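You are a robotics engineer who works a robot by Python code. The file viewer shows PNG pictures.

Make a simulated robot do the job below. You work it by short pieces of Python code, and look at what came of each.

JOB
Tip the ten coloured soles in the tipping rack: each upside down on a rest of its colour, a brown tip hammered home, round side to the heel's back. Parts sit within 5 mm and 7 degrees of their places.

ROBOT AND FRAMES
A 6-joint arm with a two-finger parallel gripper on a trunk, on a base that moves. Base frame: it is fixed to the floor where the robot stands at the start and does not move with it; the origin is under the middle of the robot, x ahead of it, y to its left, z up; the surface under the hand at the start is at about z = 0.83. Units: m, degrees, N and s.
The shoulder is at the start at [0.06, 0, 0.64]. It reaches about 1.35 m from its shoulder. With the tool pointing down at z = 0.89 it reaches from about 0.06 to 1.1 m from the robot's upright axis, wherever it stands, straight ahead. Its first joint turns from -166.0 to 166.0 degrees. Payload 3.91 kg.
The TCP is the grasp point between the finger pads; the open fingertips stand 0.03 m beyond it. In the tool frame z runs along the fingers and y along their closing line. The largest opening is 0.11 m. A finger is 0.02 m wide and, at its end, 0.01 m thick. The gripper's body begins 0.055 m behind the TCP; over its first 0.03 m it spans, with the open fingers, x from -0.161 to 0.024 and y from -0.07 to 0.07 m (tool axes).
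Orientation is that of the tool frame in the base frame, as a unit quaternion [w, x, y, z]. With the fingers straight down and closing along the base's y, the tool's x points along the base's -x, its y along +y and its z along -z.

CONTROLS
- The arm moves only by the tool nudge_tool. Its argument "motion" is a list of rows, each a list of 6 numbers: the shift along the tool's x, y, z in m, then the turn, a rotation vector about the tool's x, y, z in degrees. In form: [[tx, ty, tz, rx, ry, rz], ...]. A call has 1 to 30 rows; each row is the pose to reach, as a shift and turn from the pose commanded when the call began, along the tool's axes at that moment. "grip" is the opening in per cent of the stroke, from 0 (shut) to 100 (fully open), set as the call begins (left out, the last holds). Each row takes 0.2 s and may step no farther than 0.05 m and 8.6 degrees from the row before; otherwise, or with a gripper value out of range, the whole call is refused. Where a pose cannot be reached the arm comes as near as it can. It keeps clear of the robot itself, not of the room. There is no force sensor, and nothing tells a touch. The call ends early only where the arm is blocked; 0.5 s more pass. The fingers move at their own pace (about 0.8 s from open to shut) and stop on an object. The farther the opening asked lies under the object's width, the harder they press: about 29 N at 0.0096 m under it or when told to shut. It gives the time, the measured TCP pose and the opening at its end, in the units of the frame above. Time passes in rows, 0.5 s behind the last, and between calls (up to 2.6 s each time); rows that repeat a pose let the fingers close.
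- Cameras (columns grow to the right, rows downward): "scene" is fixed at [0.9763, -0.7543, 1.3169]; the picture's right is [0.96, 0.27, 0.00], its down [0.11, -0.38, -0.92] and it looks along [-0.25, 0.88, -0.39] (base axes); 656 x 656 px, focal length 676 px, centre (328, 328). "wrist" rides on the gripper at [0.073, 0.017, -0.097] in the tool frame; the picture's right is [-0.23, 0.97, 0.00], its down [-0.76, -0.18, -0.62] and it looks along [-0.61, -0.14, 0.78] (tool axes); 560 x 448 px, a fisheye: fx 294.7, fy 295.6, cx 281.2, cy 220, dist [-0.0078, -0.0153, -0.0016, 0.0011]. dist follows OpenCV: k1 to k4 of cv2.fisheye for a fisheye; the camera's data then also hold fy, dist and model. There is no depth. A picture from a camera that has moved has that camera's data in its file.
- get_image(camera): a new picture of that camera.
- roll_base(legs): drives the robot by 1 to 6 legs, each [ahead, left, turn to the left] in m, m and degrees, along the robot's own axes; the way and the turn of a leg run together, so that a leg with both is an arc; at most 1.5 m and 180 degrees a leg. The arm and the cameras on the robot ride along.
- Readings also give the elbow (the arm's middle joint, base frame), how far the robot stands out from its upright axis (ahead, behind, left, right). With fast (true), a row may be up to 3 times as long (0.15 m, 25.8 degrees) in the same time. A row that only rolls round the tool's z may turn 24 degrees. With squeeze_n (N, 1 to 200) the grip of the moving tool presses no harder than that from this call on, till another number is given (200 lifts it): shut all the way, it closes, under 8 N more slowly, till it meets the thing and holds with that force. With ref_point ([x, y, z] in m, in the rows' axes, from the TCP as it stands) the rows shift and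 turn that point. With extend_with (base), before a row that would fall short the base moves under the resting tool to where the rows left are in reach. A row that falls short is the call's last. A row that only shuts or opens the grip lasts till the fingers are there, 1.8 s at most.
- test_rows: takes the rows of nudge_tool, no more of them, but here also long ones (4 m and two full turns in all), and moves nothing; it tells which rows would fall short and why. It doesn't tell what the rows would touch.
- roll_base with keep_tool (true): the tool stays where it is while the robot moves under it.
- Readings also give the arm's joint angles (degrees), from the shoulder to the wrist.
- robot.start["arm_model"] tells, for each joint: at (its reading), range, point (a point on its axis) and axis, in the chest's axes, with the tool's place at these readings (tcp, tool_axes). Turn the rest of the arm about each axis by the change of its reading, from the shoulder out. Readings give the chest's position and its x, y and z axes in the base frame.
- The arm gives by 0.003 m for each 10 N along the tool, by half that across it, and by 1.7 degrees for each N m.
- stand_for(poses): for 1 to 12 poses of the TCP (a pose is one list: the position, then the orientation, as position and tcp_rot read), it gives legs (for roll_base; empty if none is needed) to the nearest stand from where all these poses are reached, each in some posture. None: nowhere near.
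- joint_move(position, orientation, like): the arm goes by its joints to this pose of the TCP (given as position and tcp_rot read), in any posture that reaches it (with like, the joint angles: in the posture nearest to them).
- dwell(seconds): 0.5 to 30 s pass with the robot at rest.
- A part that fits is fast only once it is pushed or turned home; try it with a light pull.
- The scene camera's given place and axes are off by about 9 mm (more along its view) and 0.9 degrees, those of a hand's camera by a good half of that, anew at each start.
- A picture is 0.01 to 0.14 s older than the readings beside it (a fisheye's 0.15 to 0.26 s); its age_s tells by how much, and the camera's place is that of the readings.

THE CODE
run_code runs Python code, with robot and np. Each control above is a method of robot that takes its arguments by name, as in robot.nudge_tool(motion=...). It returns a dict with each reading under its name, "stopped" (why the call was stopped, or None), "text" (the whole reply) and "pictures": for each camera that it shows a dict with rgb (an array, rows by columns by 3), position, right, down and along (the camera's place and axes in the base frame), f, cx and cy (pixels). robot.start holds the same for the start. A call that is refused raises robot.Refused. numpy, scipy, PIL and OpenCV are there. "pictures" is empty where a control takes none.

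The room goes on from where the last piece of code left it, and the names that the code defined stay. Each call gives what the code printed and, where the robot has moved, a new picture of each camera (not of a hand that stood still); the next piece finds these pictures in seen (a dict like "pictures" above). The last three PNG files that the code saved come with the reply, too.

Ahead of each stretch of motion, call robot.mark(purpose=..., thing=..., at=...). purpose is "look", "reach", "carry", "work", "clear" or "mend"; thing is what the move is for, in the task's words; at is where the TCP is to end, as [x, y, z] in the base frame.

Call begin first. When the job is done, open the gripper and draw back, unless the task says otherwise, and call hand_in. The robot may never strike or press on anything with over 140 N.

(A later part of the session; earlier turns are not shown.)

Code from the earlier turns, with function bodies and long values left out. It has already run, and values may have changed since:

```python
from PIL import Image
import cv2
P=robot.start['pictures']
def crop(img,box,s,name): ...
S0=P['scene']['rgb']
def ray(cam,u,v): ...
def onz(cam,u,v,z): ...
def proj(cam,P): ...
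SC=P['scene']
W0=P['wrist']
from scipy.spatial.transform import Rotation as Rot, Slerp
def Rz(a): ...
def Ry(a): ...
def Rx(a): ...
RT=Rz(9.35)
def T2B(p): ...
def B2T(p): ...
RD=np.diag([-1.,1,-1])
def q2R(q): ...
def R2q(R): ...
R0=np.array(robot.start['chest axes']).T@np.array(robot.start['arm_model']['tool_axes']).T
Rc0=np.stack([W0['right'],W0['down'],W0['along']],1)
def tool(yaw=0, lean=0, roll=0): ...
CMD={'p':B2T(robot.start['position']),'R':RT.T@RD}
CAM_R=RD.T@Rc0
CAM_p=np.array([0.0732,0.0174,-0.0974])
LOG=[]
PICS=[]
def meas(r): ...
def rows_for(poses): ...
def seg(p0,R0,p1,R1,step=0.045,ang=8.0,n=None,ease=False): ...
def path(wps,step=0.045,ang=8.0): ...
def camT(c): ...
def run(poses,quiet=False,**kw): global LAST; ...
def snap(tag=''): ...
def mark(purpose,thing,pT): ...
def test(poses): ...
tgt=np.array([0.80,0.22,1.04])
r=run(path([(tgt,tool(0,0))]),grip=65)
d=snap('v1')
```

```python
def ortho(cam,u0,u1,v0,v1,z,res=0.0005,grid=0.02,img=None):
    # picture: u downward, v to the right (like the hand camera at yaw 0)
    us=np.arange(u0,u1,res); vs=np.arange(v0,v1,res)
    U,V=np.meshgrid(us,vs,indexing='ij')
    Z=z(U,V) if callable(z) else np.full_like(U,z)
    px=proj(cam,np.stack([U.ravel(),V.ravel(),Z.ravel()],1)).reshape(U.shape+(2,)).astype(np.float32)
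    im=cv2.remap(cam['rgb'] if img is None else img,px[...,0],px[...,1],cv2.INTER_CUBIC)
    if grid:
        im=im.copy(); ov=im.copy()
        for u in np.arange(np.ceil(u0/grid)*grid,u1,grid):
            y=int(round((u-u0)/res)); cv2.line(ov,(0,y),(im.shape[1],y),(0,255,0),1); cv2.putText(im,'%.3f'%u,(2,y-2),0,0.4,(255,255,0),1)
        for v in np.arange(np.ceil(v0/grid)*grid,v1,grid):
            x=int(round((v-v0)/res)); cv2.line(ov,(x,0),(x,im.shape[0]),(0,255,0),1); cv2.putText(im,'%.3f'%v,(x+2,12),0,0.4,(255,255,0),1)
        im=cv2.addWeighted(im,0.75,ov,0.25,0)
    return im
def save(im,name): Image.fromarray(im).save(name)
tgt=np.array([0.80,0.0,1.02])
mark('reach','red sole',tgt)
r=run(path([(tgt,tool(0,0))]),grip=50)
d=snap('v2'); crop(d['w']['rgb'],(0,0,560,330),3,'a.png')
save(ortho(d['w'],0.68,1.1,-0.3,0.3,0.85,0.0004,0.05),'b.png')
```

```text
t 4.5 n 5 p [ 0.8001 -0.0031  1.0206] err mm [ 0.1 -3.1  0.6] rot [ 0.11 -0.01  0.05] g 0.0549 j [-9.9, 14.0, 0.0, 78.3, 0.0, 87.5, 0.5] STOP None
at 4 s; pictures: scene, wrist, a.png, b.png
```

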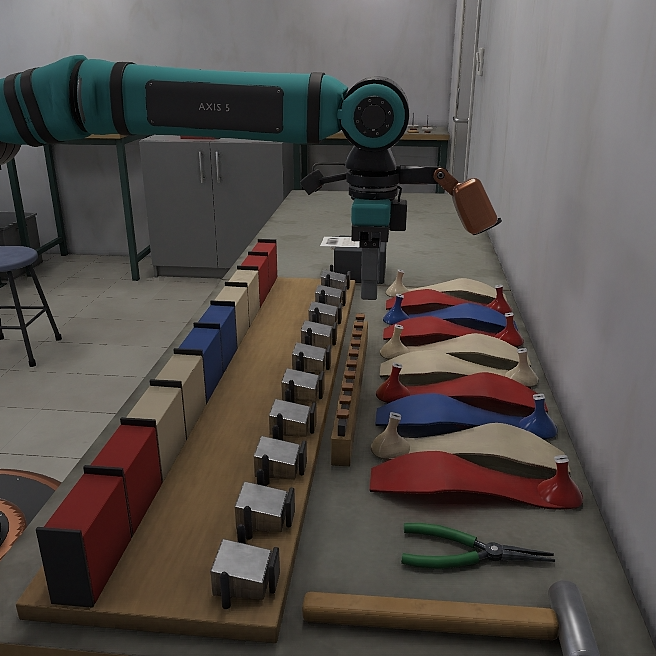

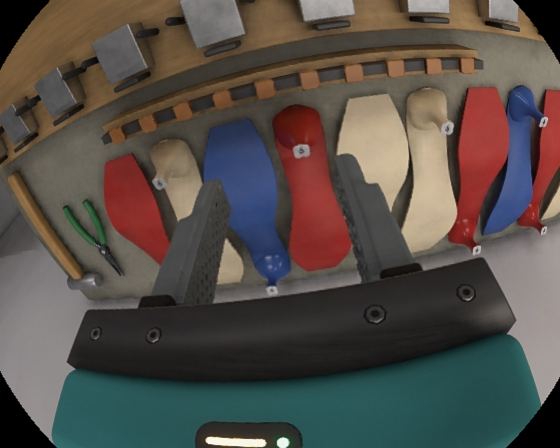

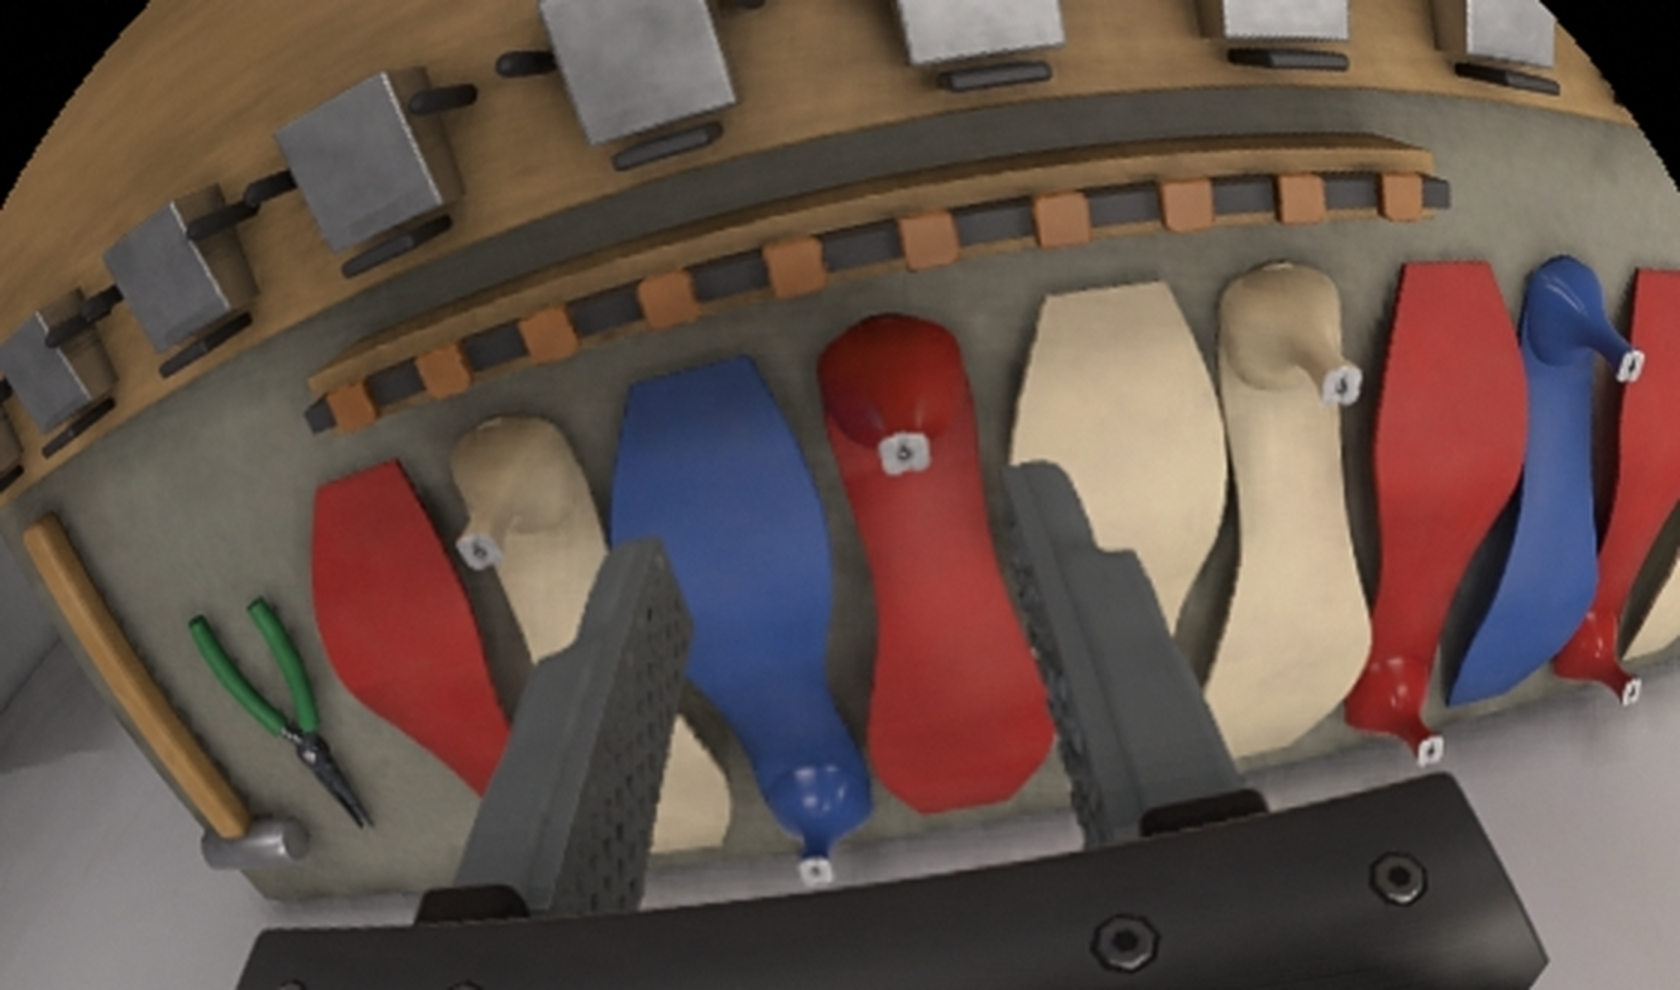

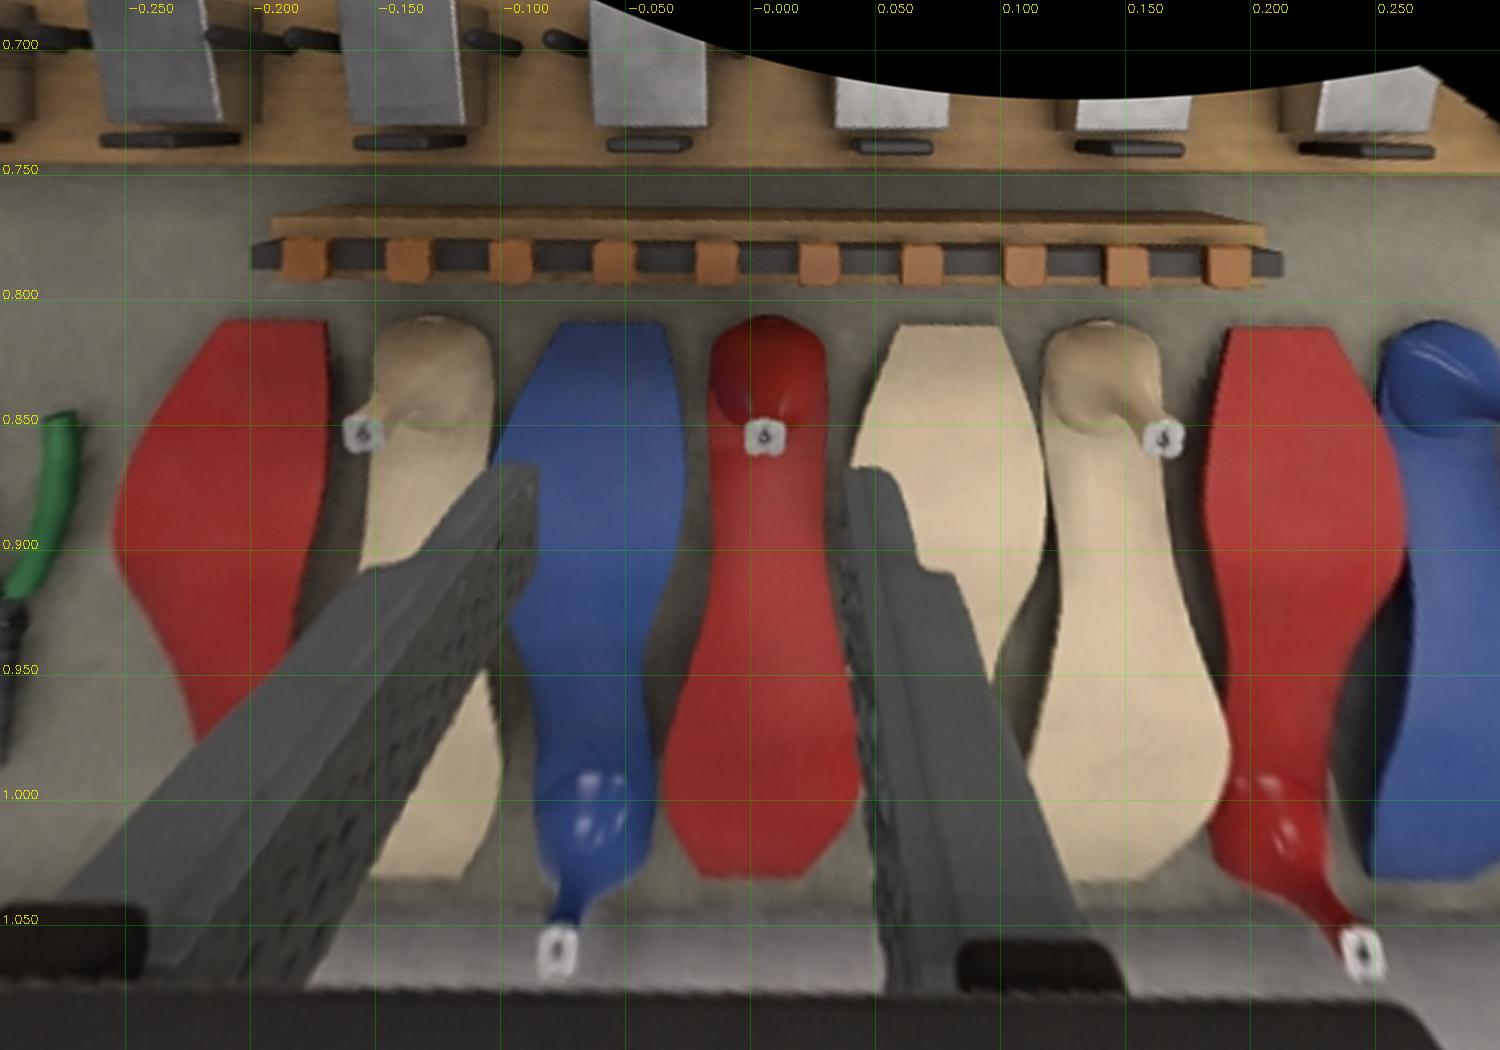

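```python
def toolcam(cam,Rc=None,pc=None):
    c=dict(cam); Rc=CAM_R if Rc is None else Rc; pc=CAM_p if pc is None else pc
    c['position']=pc; c['right'],c['down'],c['along']=Rc[:,0],Rc[:,1],Rc[:,2]; return c
def zoom(img,box,s,pts=None,grid=10,lines=None,gain=1.0):
    x0,y0,x1,y1=[int(b) for b in box]
    M=np.array([[s,0,-(x0-0.5)*s-0.5],[0,s,-(y0-0.5)*s-0.5]],float)
    im=cv2.warpAffine(img,M,(int((x1-x0)*s),int((y1-y0)*s)),flags=cv2.INTER_CUBIC)
    if gain!=1: im=np.clip(255*(im/255.)**(1/gain),0,255).astype(np.uint8)
    f=lambda p:(M[:,:2]@np.asarray(p,float)+M[:,2])
    if grid:
        for x in range(int(np.ceil(x0/grid))*grid,x1,grid):
            X=int(round(f((x,0))[0])); cv2.line(im,(X,0),(X,8),(255,255,0),1); cv2.putText(im,str(x),(X-12,20),0,0.4,(255,255,0),1)
            for y in range(int(np.ceil(y0/grid))*grid,y1,grid):
                Y=int(round(f((0,y))[1])); cv2.circle(im,(X,Y),1,(255,255,0),-1)
        for y in range(int(np.ceil(y0/grid))*grid,y1,grid):
            Y=int(round(f((0,y))[1])); cv2.line(im,(0,Y),(8,Y),(255,255,0),1); cv2.putText(im,str(y),(10,Y+4),0,0.4,(255,255,0),1)
    if lines is not None:
        for L in lines:
            q=np.array([f(p) for p in L]); cv2.polylines(im,[np.round(q*16).astype(np.int32)],False,(0,255,0),1,cv2.LINE_AA,4)
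    if pts is not None:
        for p in pts:
            q=f(p); cv2.drawMarker(im,(int(round(q[0])),int(round(q[1]))),(0,255,255),cv2.MARKER_CROSS,9,1)
    return im
def finger_lines(g):
    L=[]
    for s in(-1,1):
        y=s*g/2
        L.append(np.array([[.01,y,-.02],[.01,y,.03],[-.01,y,.03],[-.01,y,-.02]]))
        L.append(np.array([[.01,y,.03],[.01,y+s*.01,.03],[.01,y+s*.01,0.01]]))
    return L
def dens(L,n=12): return np.concatenate([np.linspace(a,b,n) for a,b in zip(L[:-1],L[1:])])
ims=[]
for d,g in zip(PICS,[0.1102,0.0719,0.0549]):
    c=toolcam(d['w']); Ls=[proj(c,dens(L)) for L in finger_lines(g)]
    a=proj(c,[0,-g/2,.02])[0]; b=proj(c,[0,g/2,.02])[0]
    ims.append(np.hstack([zoom(d['w']['rgb'],(q[0]-45,q[1]-35,int(q[0]-45)+80,int(q[1]-35)+80),9,lines=Ls,gain=1.6) for q in(a,b)]))
for i,im in enumerate(ims): save(im,'abc'[i]+'.png')
```

```text
at 4 s; pictures: a.png, b.png, c.png
```

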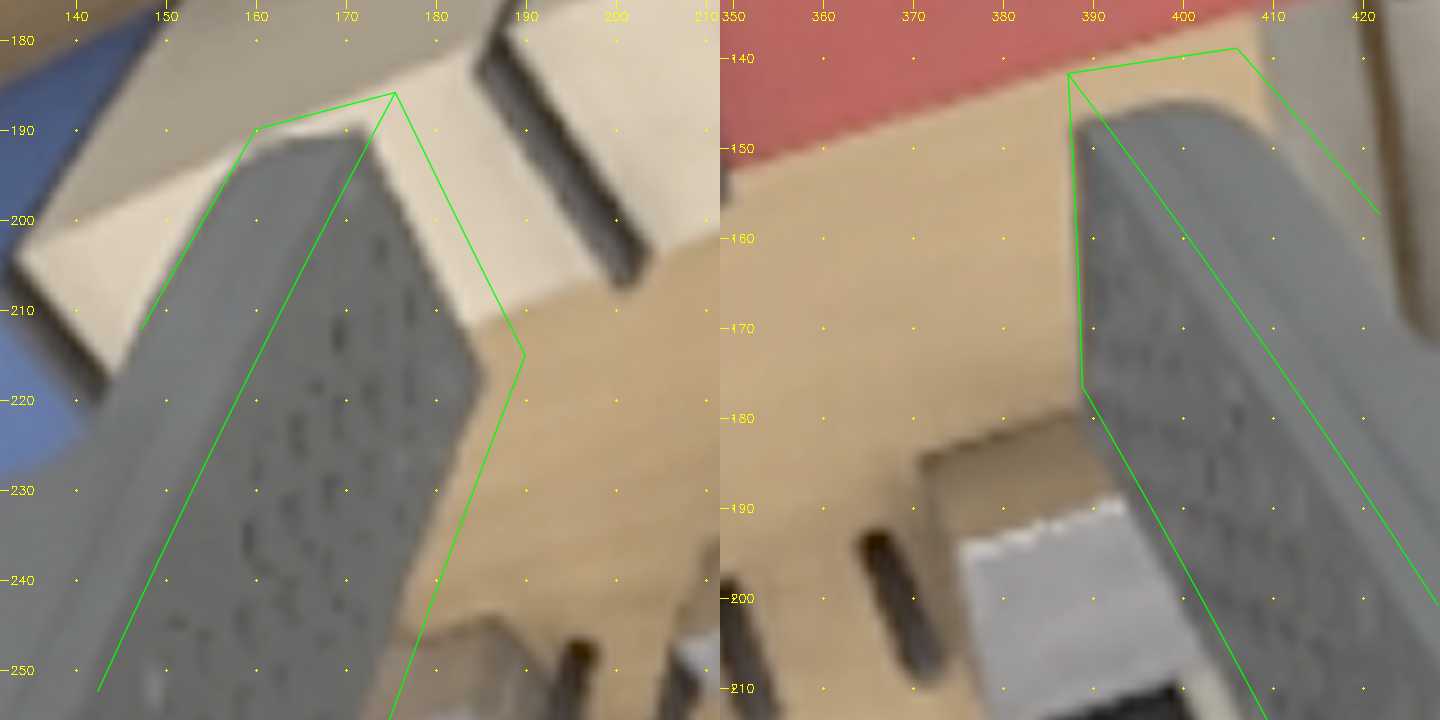

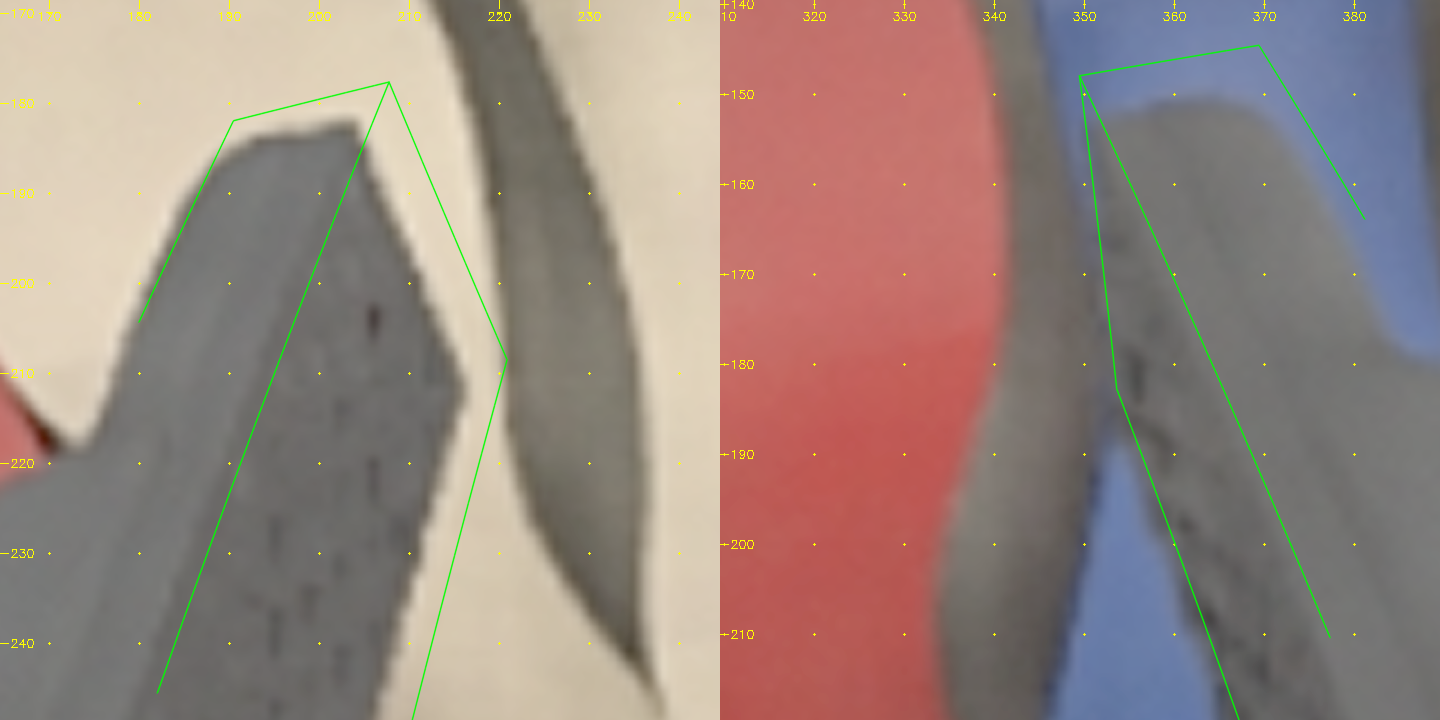

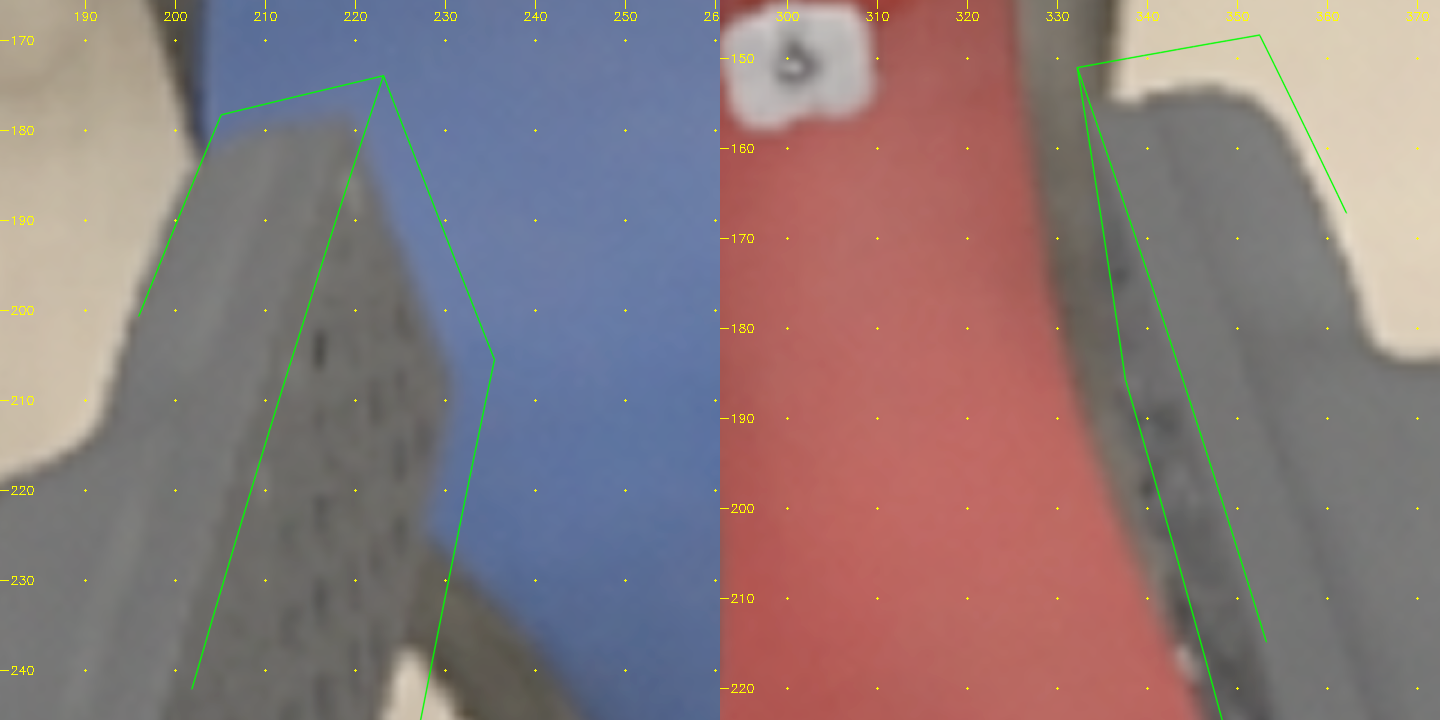

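```python
W1,W2=PICS[1]['w'],PICS[2]['w']; SC=PICS[0]['s']
save(zoom(W2['rgb'],(90,30,300,150),7,gain=1.2),'a.png')
save(zoom(W2['rgb'],(290,0,500,140),7,gain=1.2),'b.png')
save(zoom(W2['rgb'],(0,0,260,160),6,gain=1.2),'c.png')
```

```text
at 4 s; pictures: a.png, b.png, c.png
```

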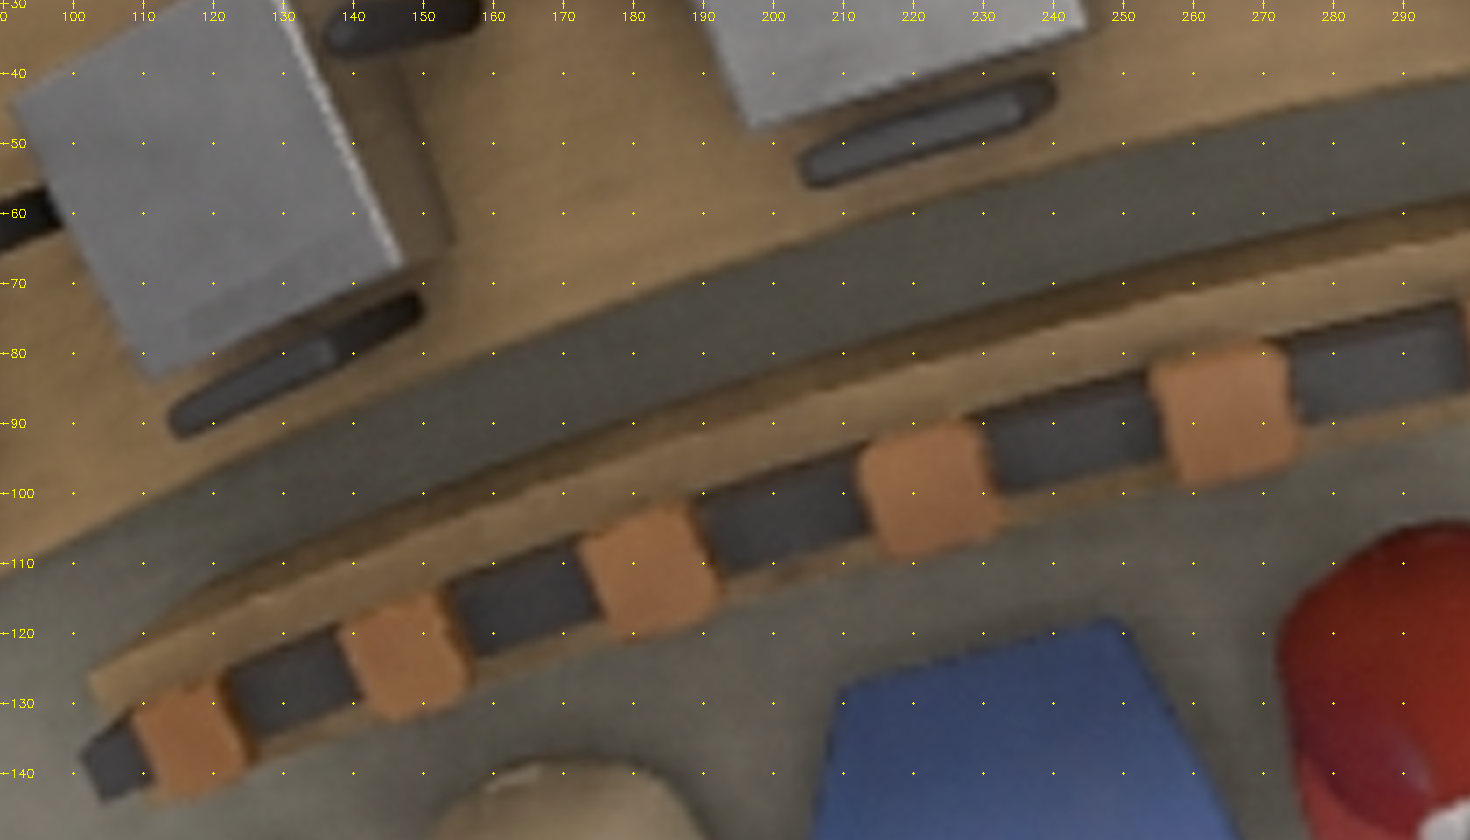

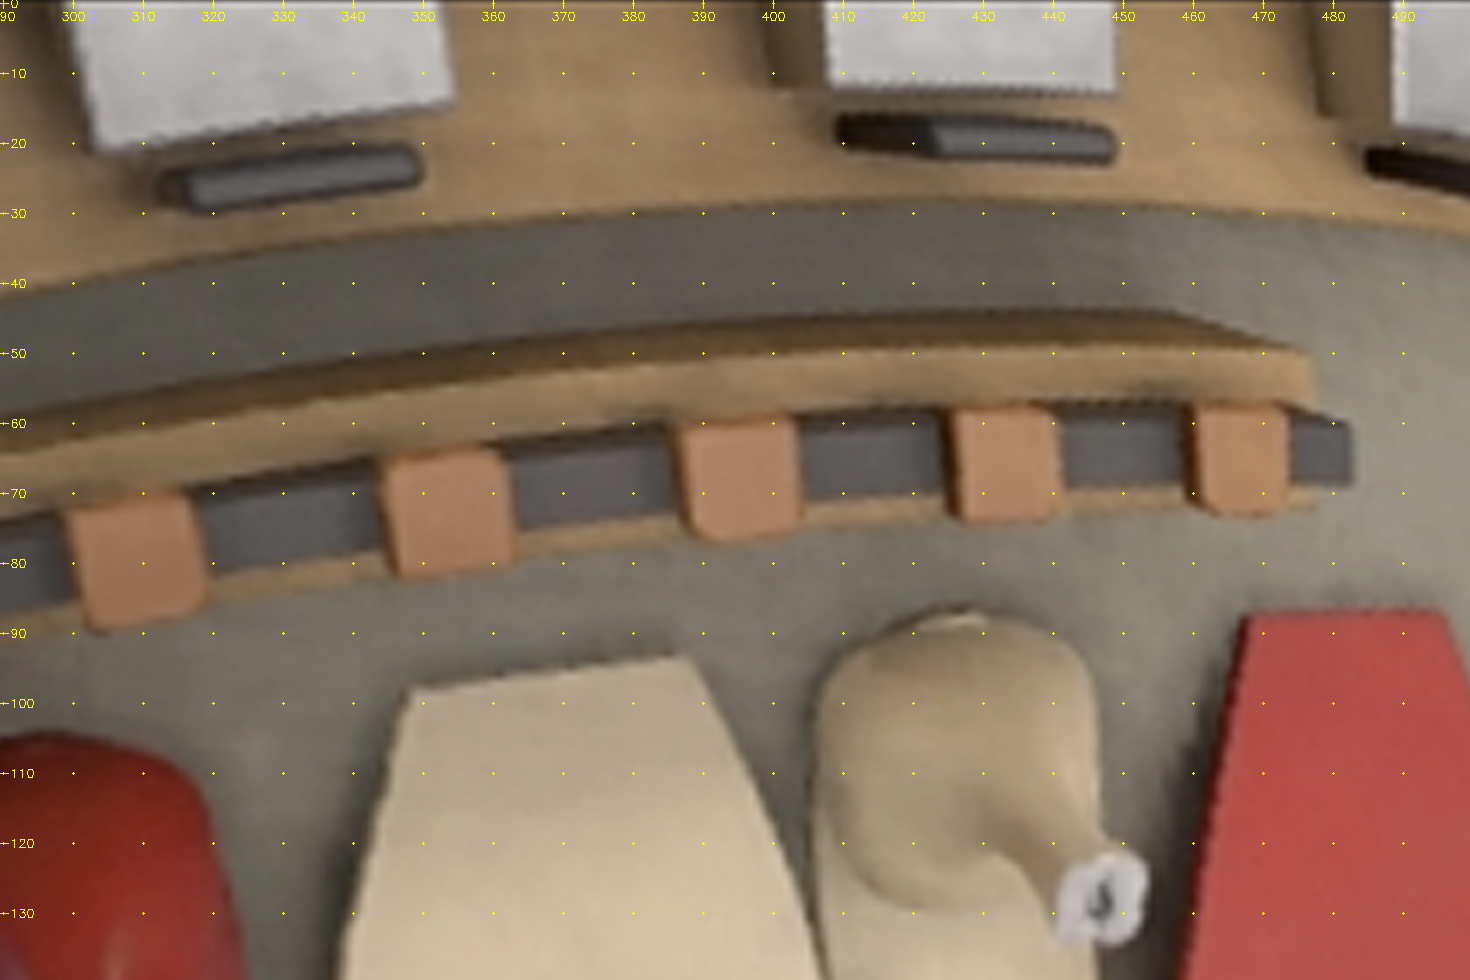

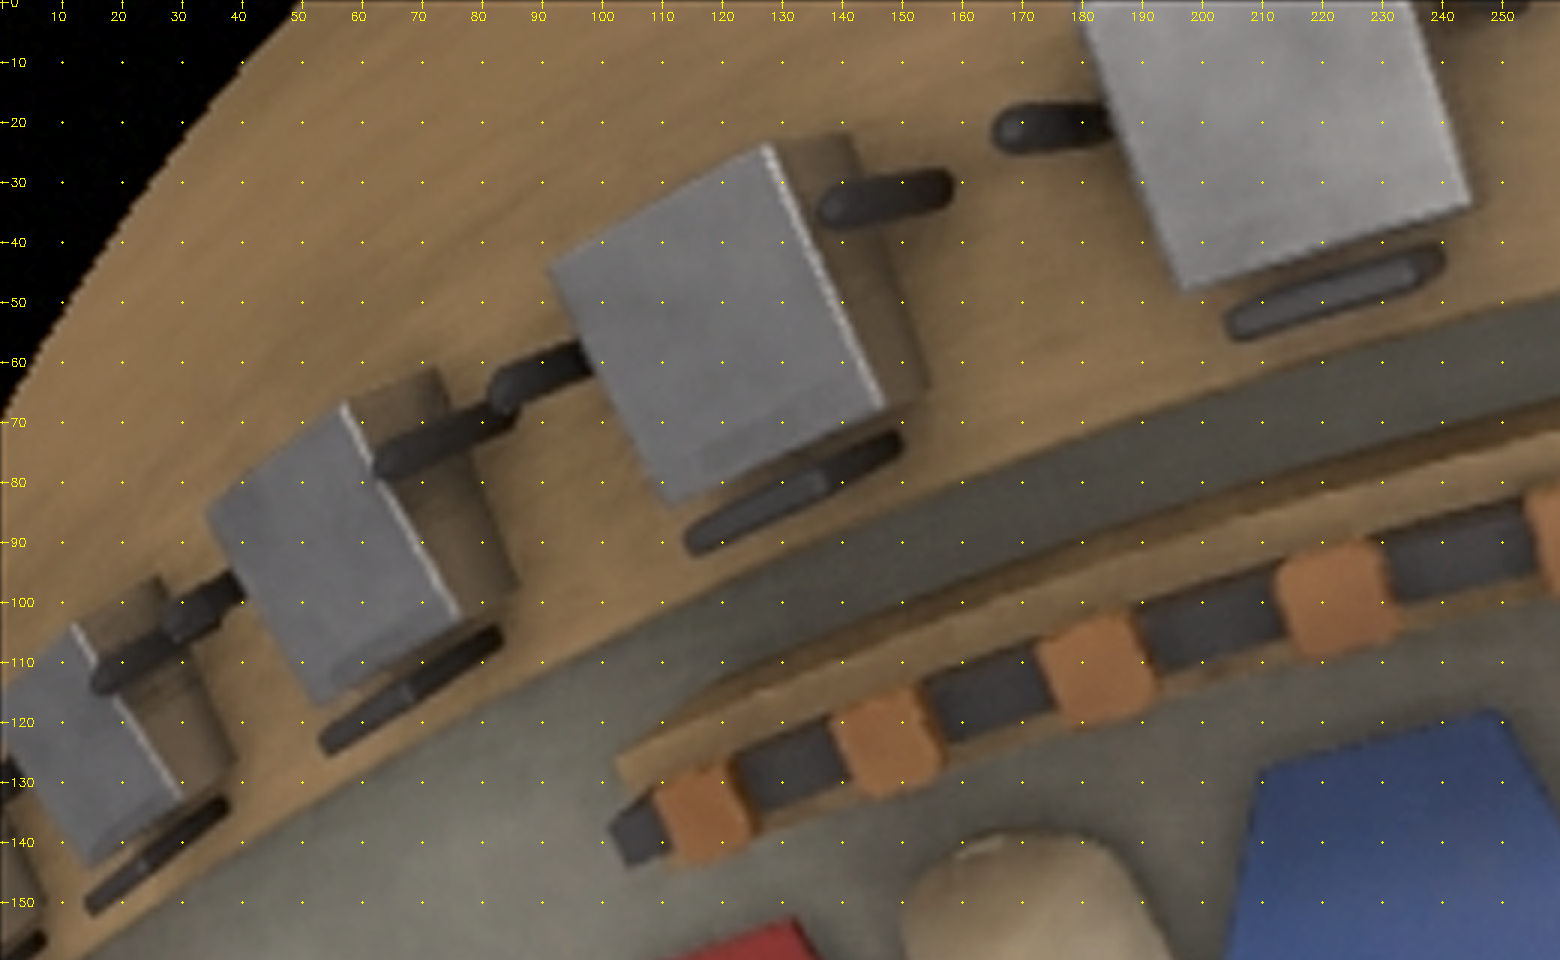

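```python
save(zoom(W1['rgb'],(0,0,270,160),6,gain=1.2),'a.png')
save(zoom(W1['rgb'],(240,0,520,140),6,gain=1.2),'b.png')
save(zoom(SC['rgb'],(195,390,365,650),6,gain=1.4),'c.png')
```

```text
at 4 s; pictures: a.png, b.png, c.png
```

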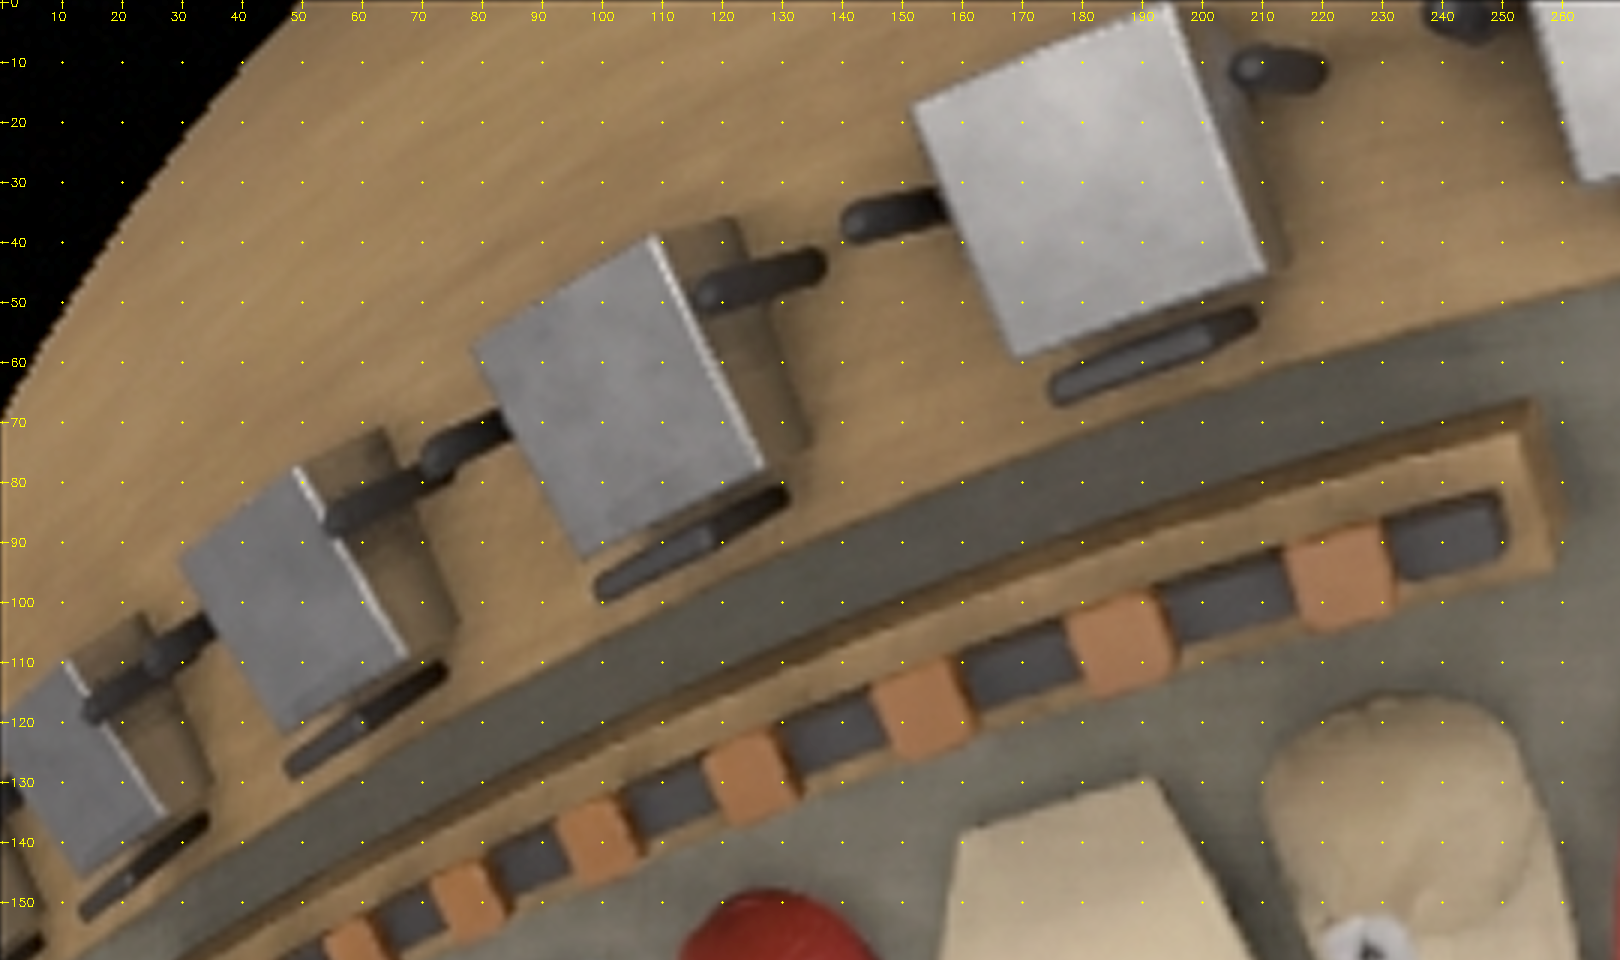

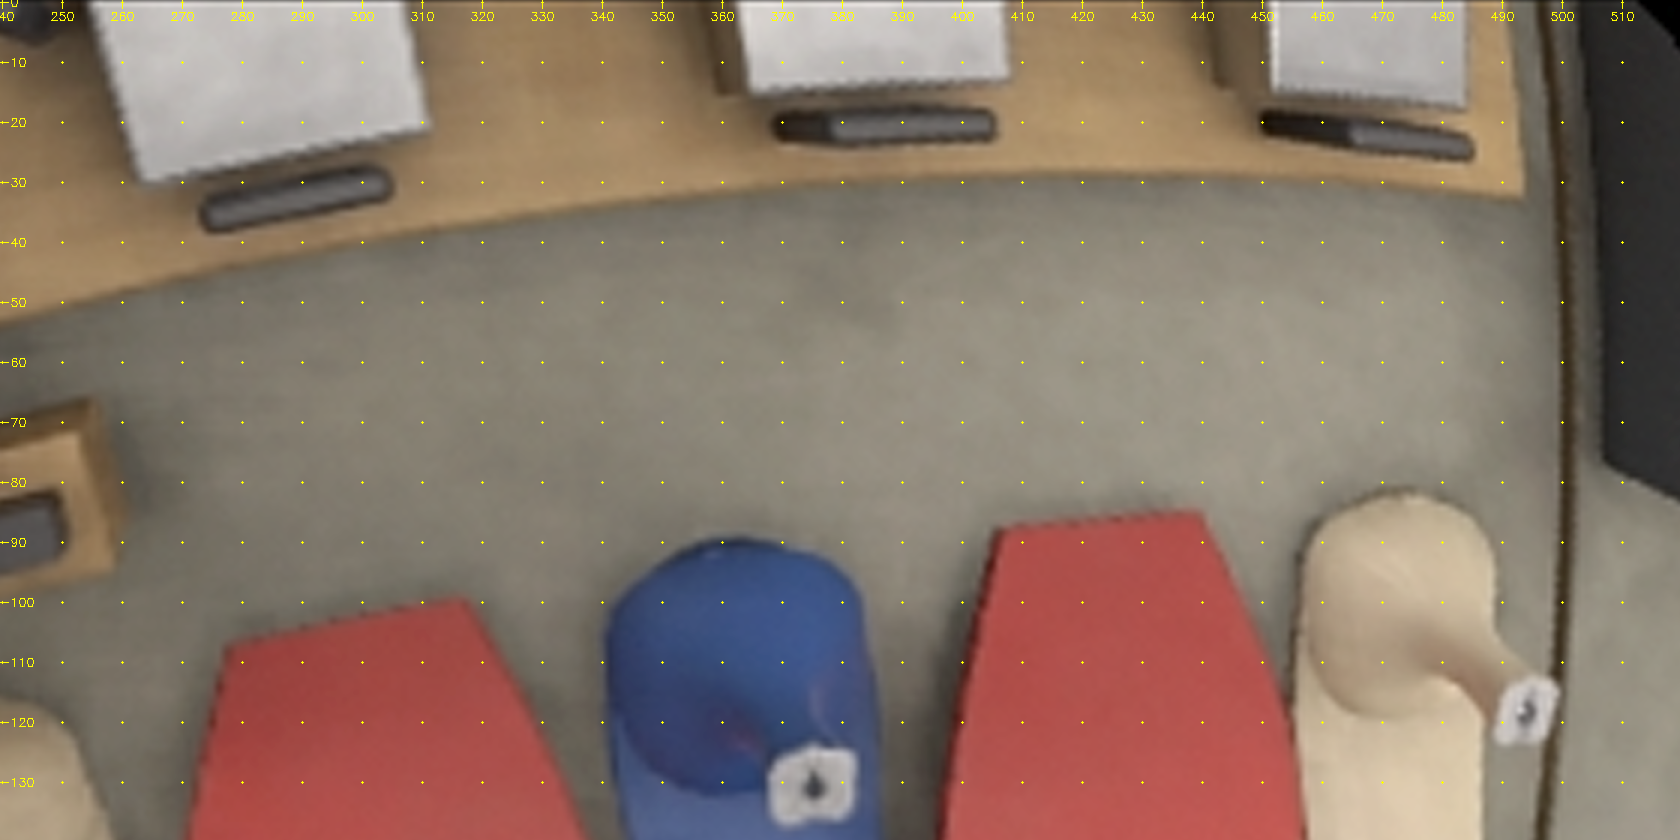

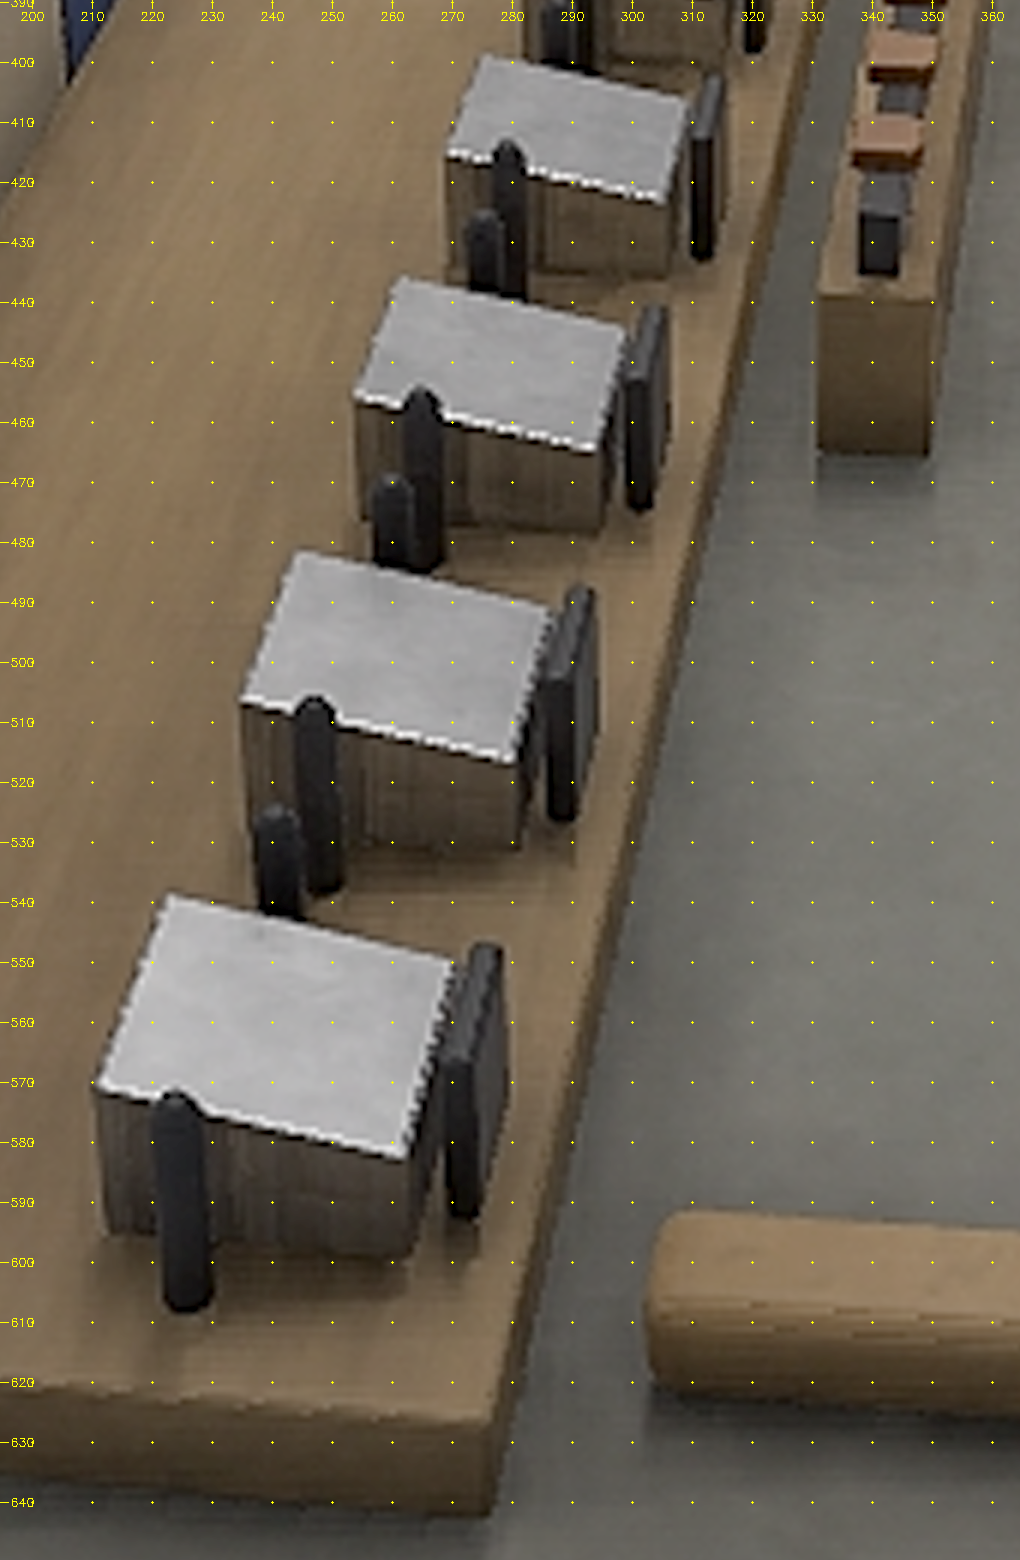

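```python
W0T=PICS[0]['w']
save(zoom(W0T['rgb'],(200,170,440,310),7,gain=1.2),'a.png')
save(zoom(SC['rgb'],(230,230,400,420),7,gain=1.4),'b.png')
save(zoom(W0T['rgb'],(170,50,440,220),6,gain=1.2),'c.png')
```

```text
at 4 s; pictures: a.png, b.png, c.png
```

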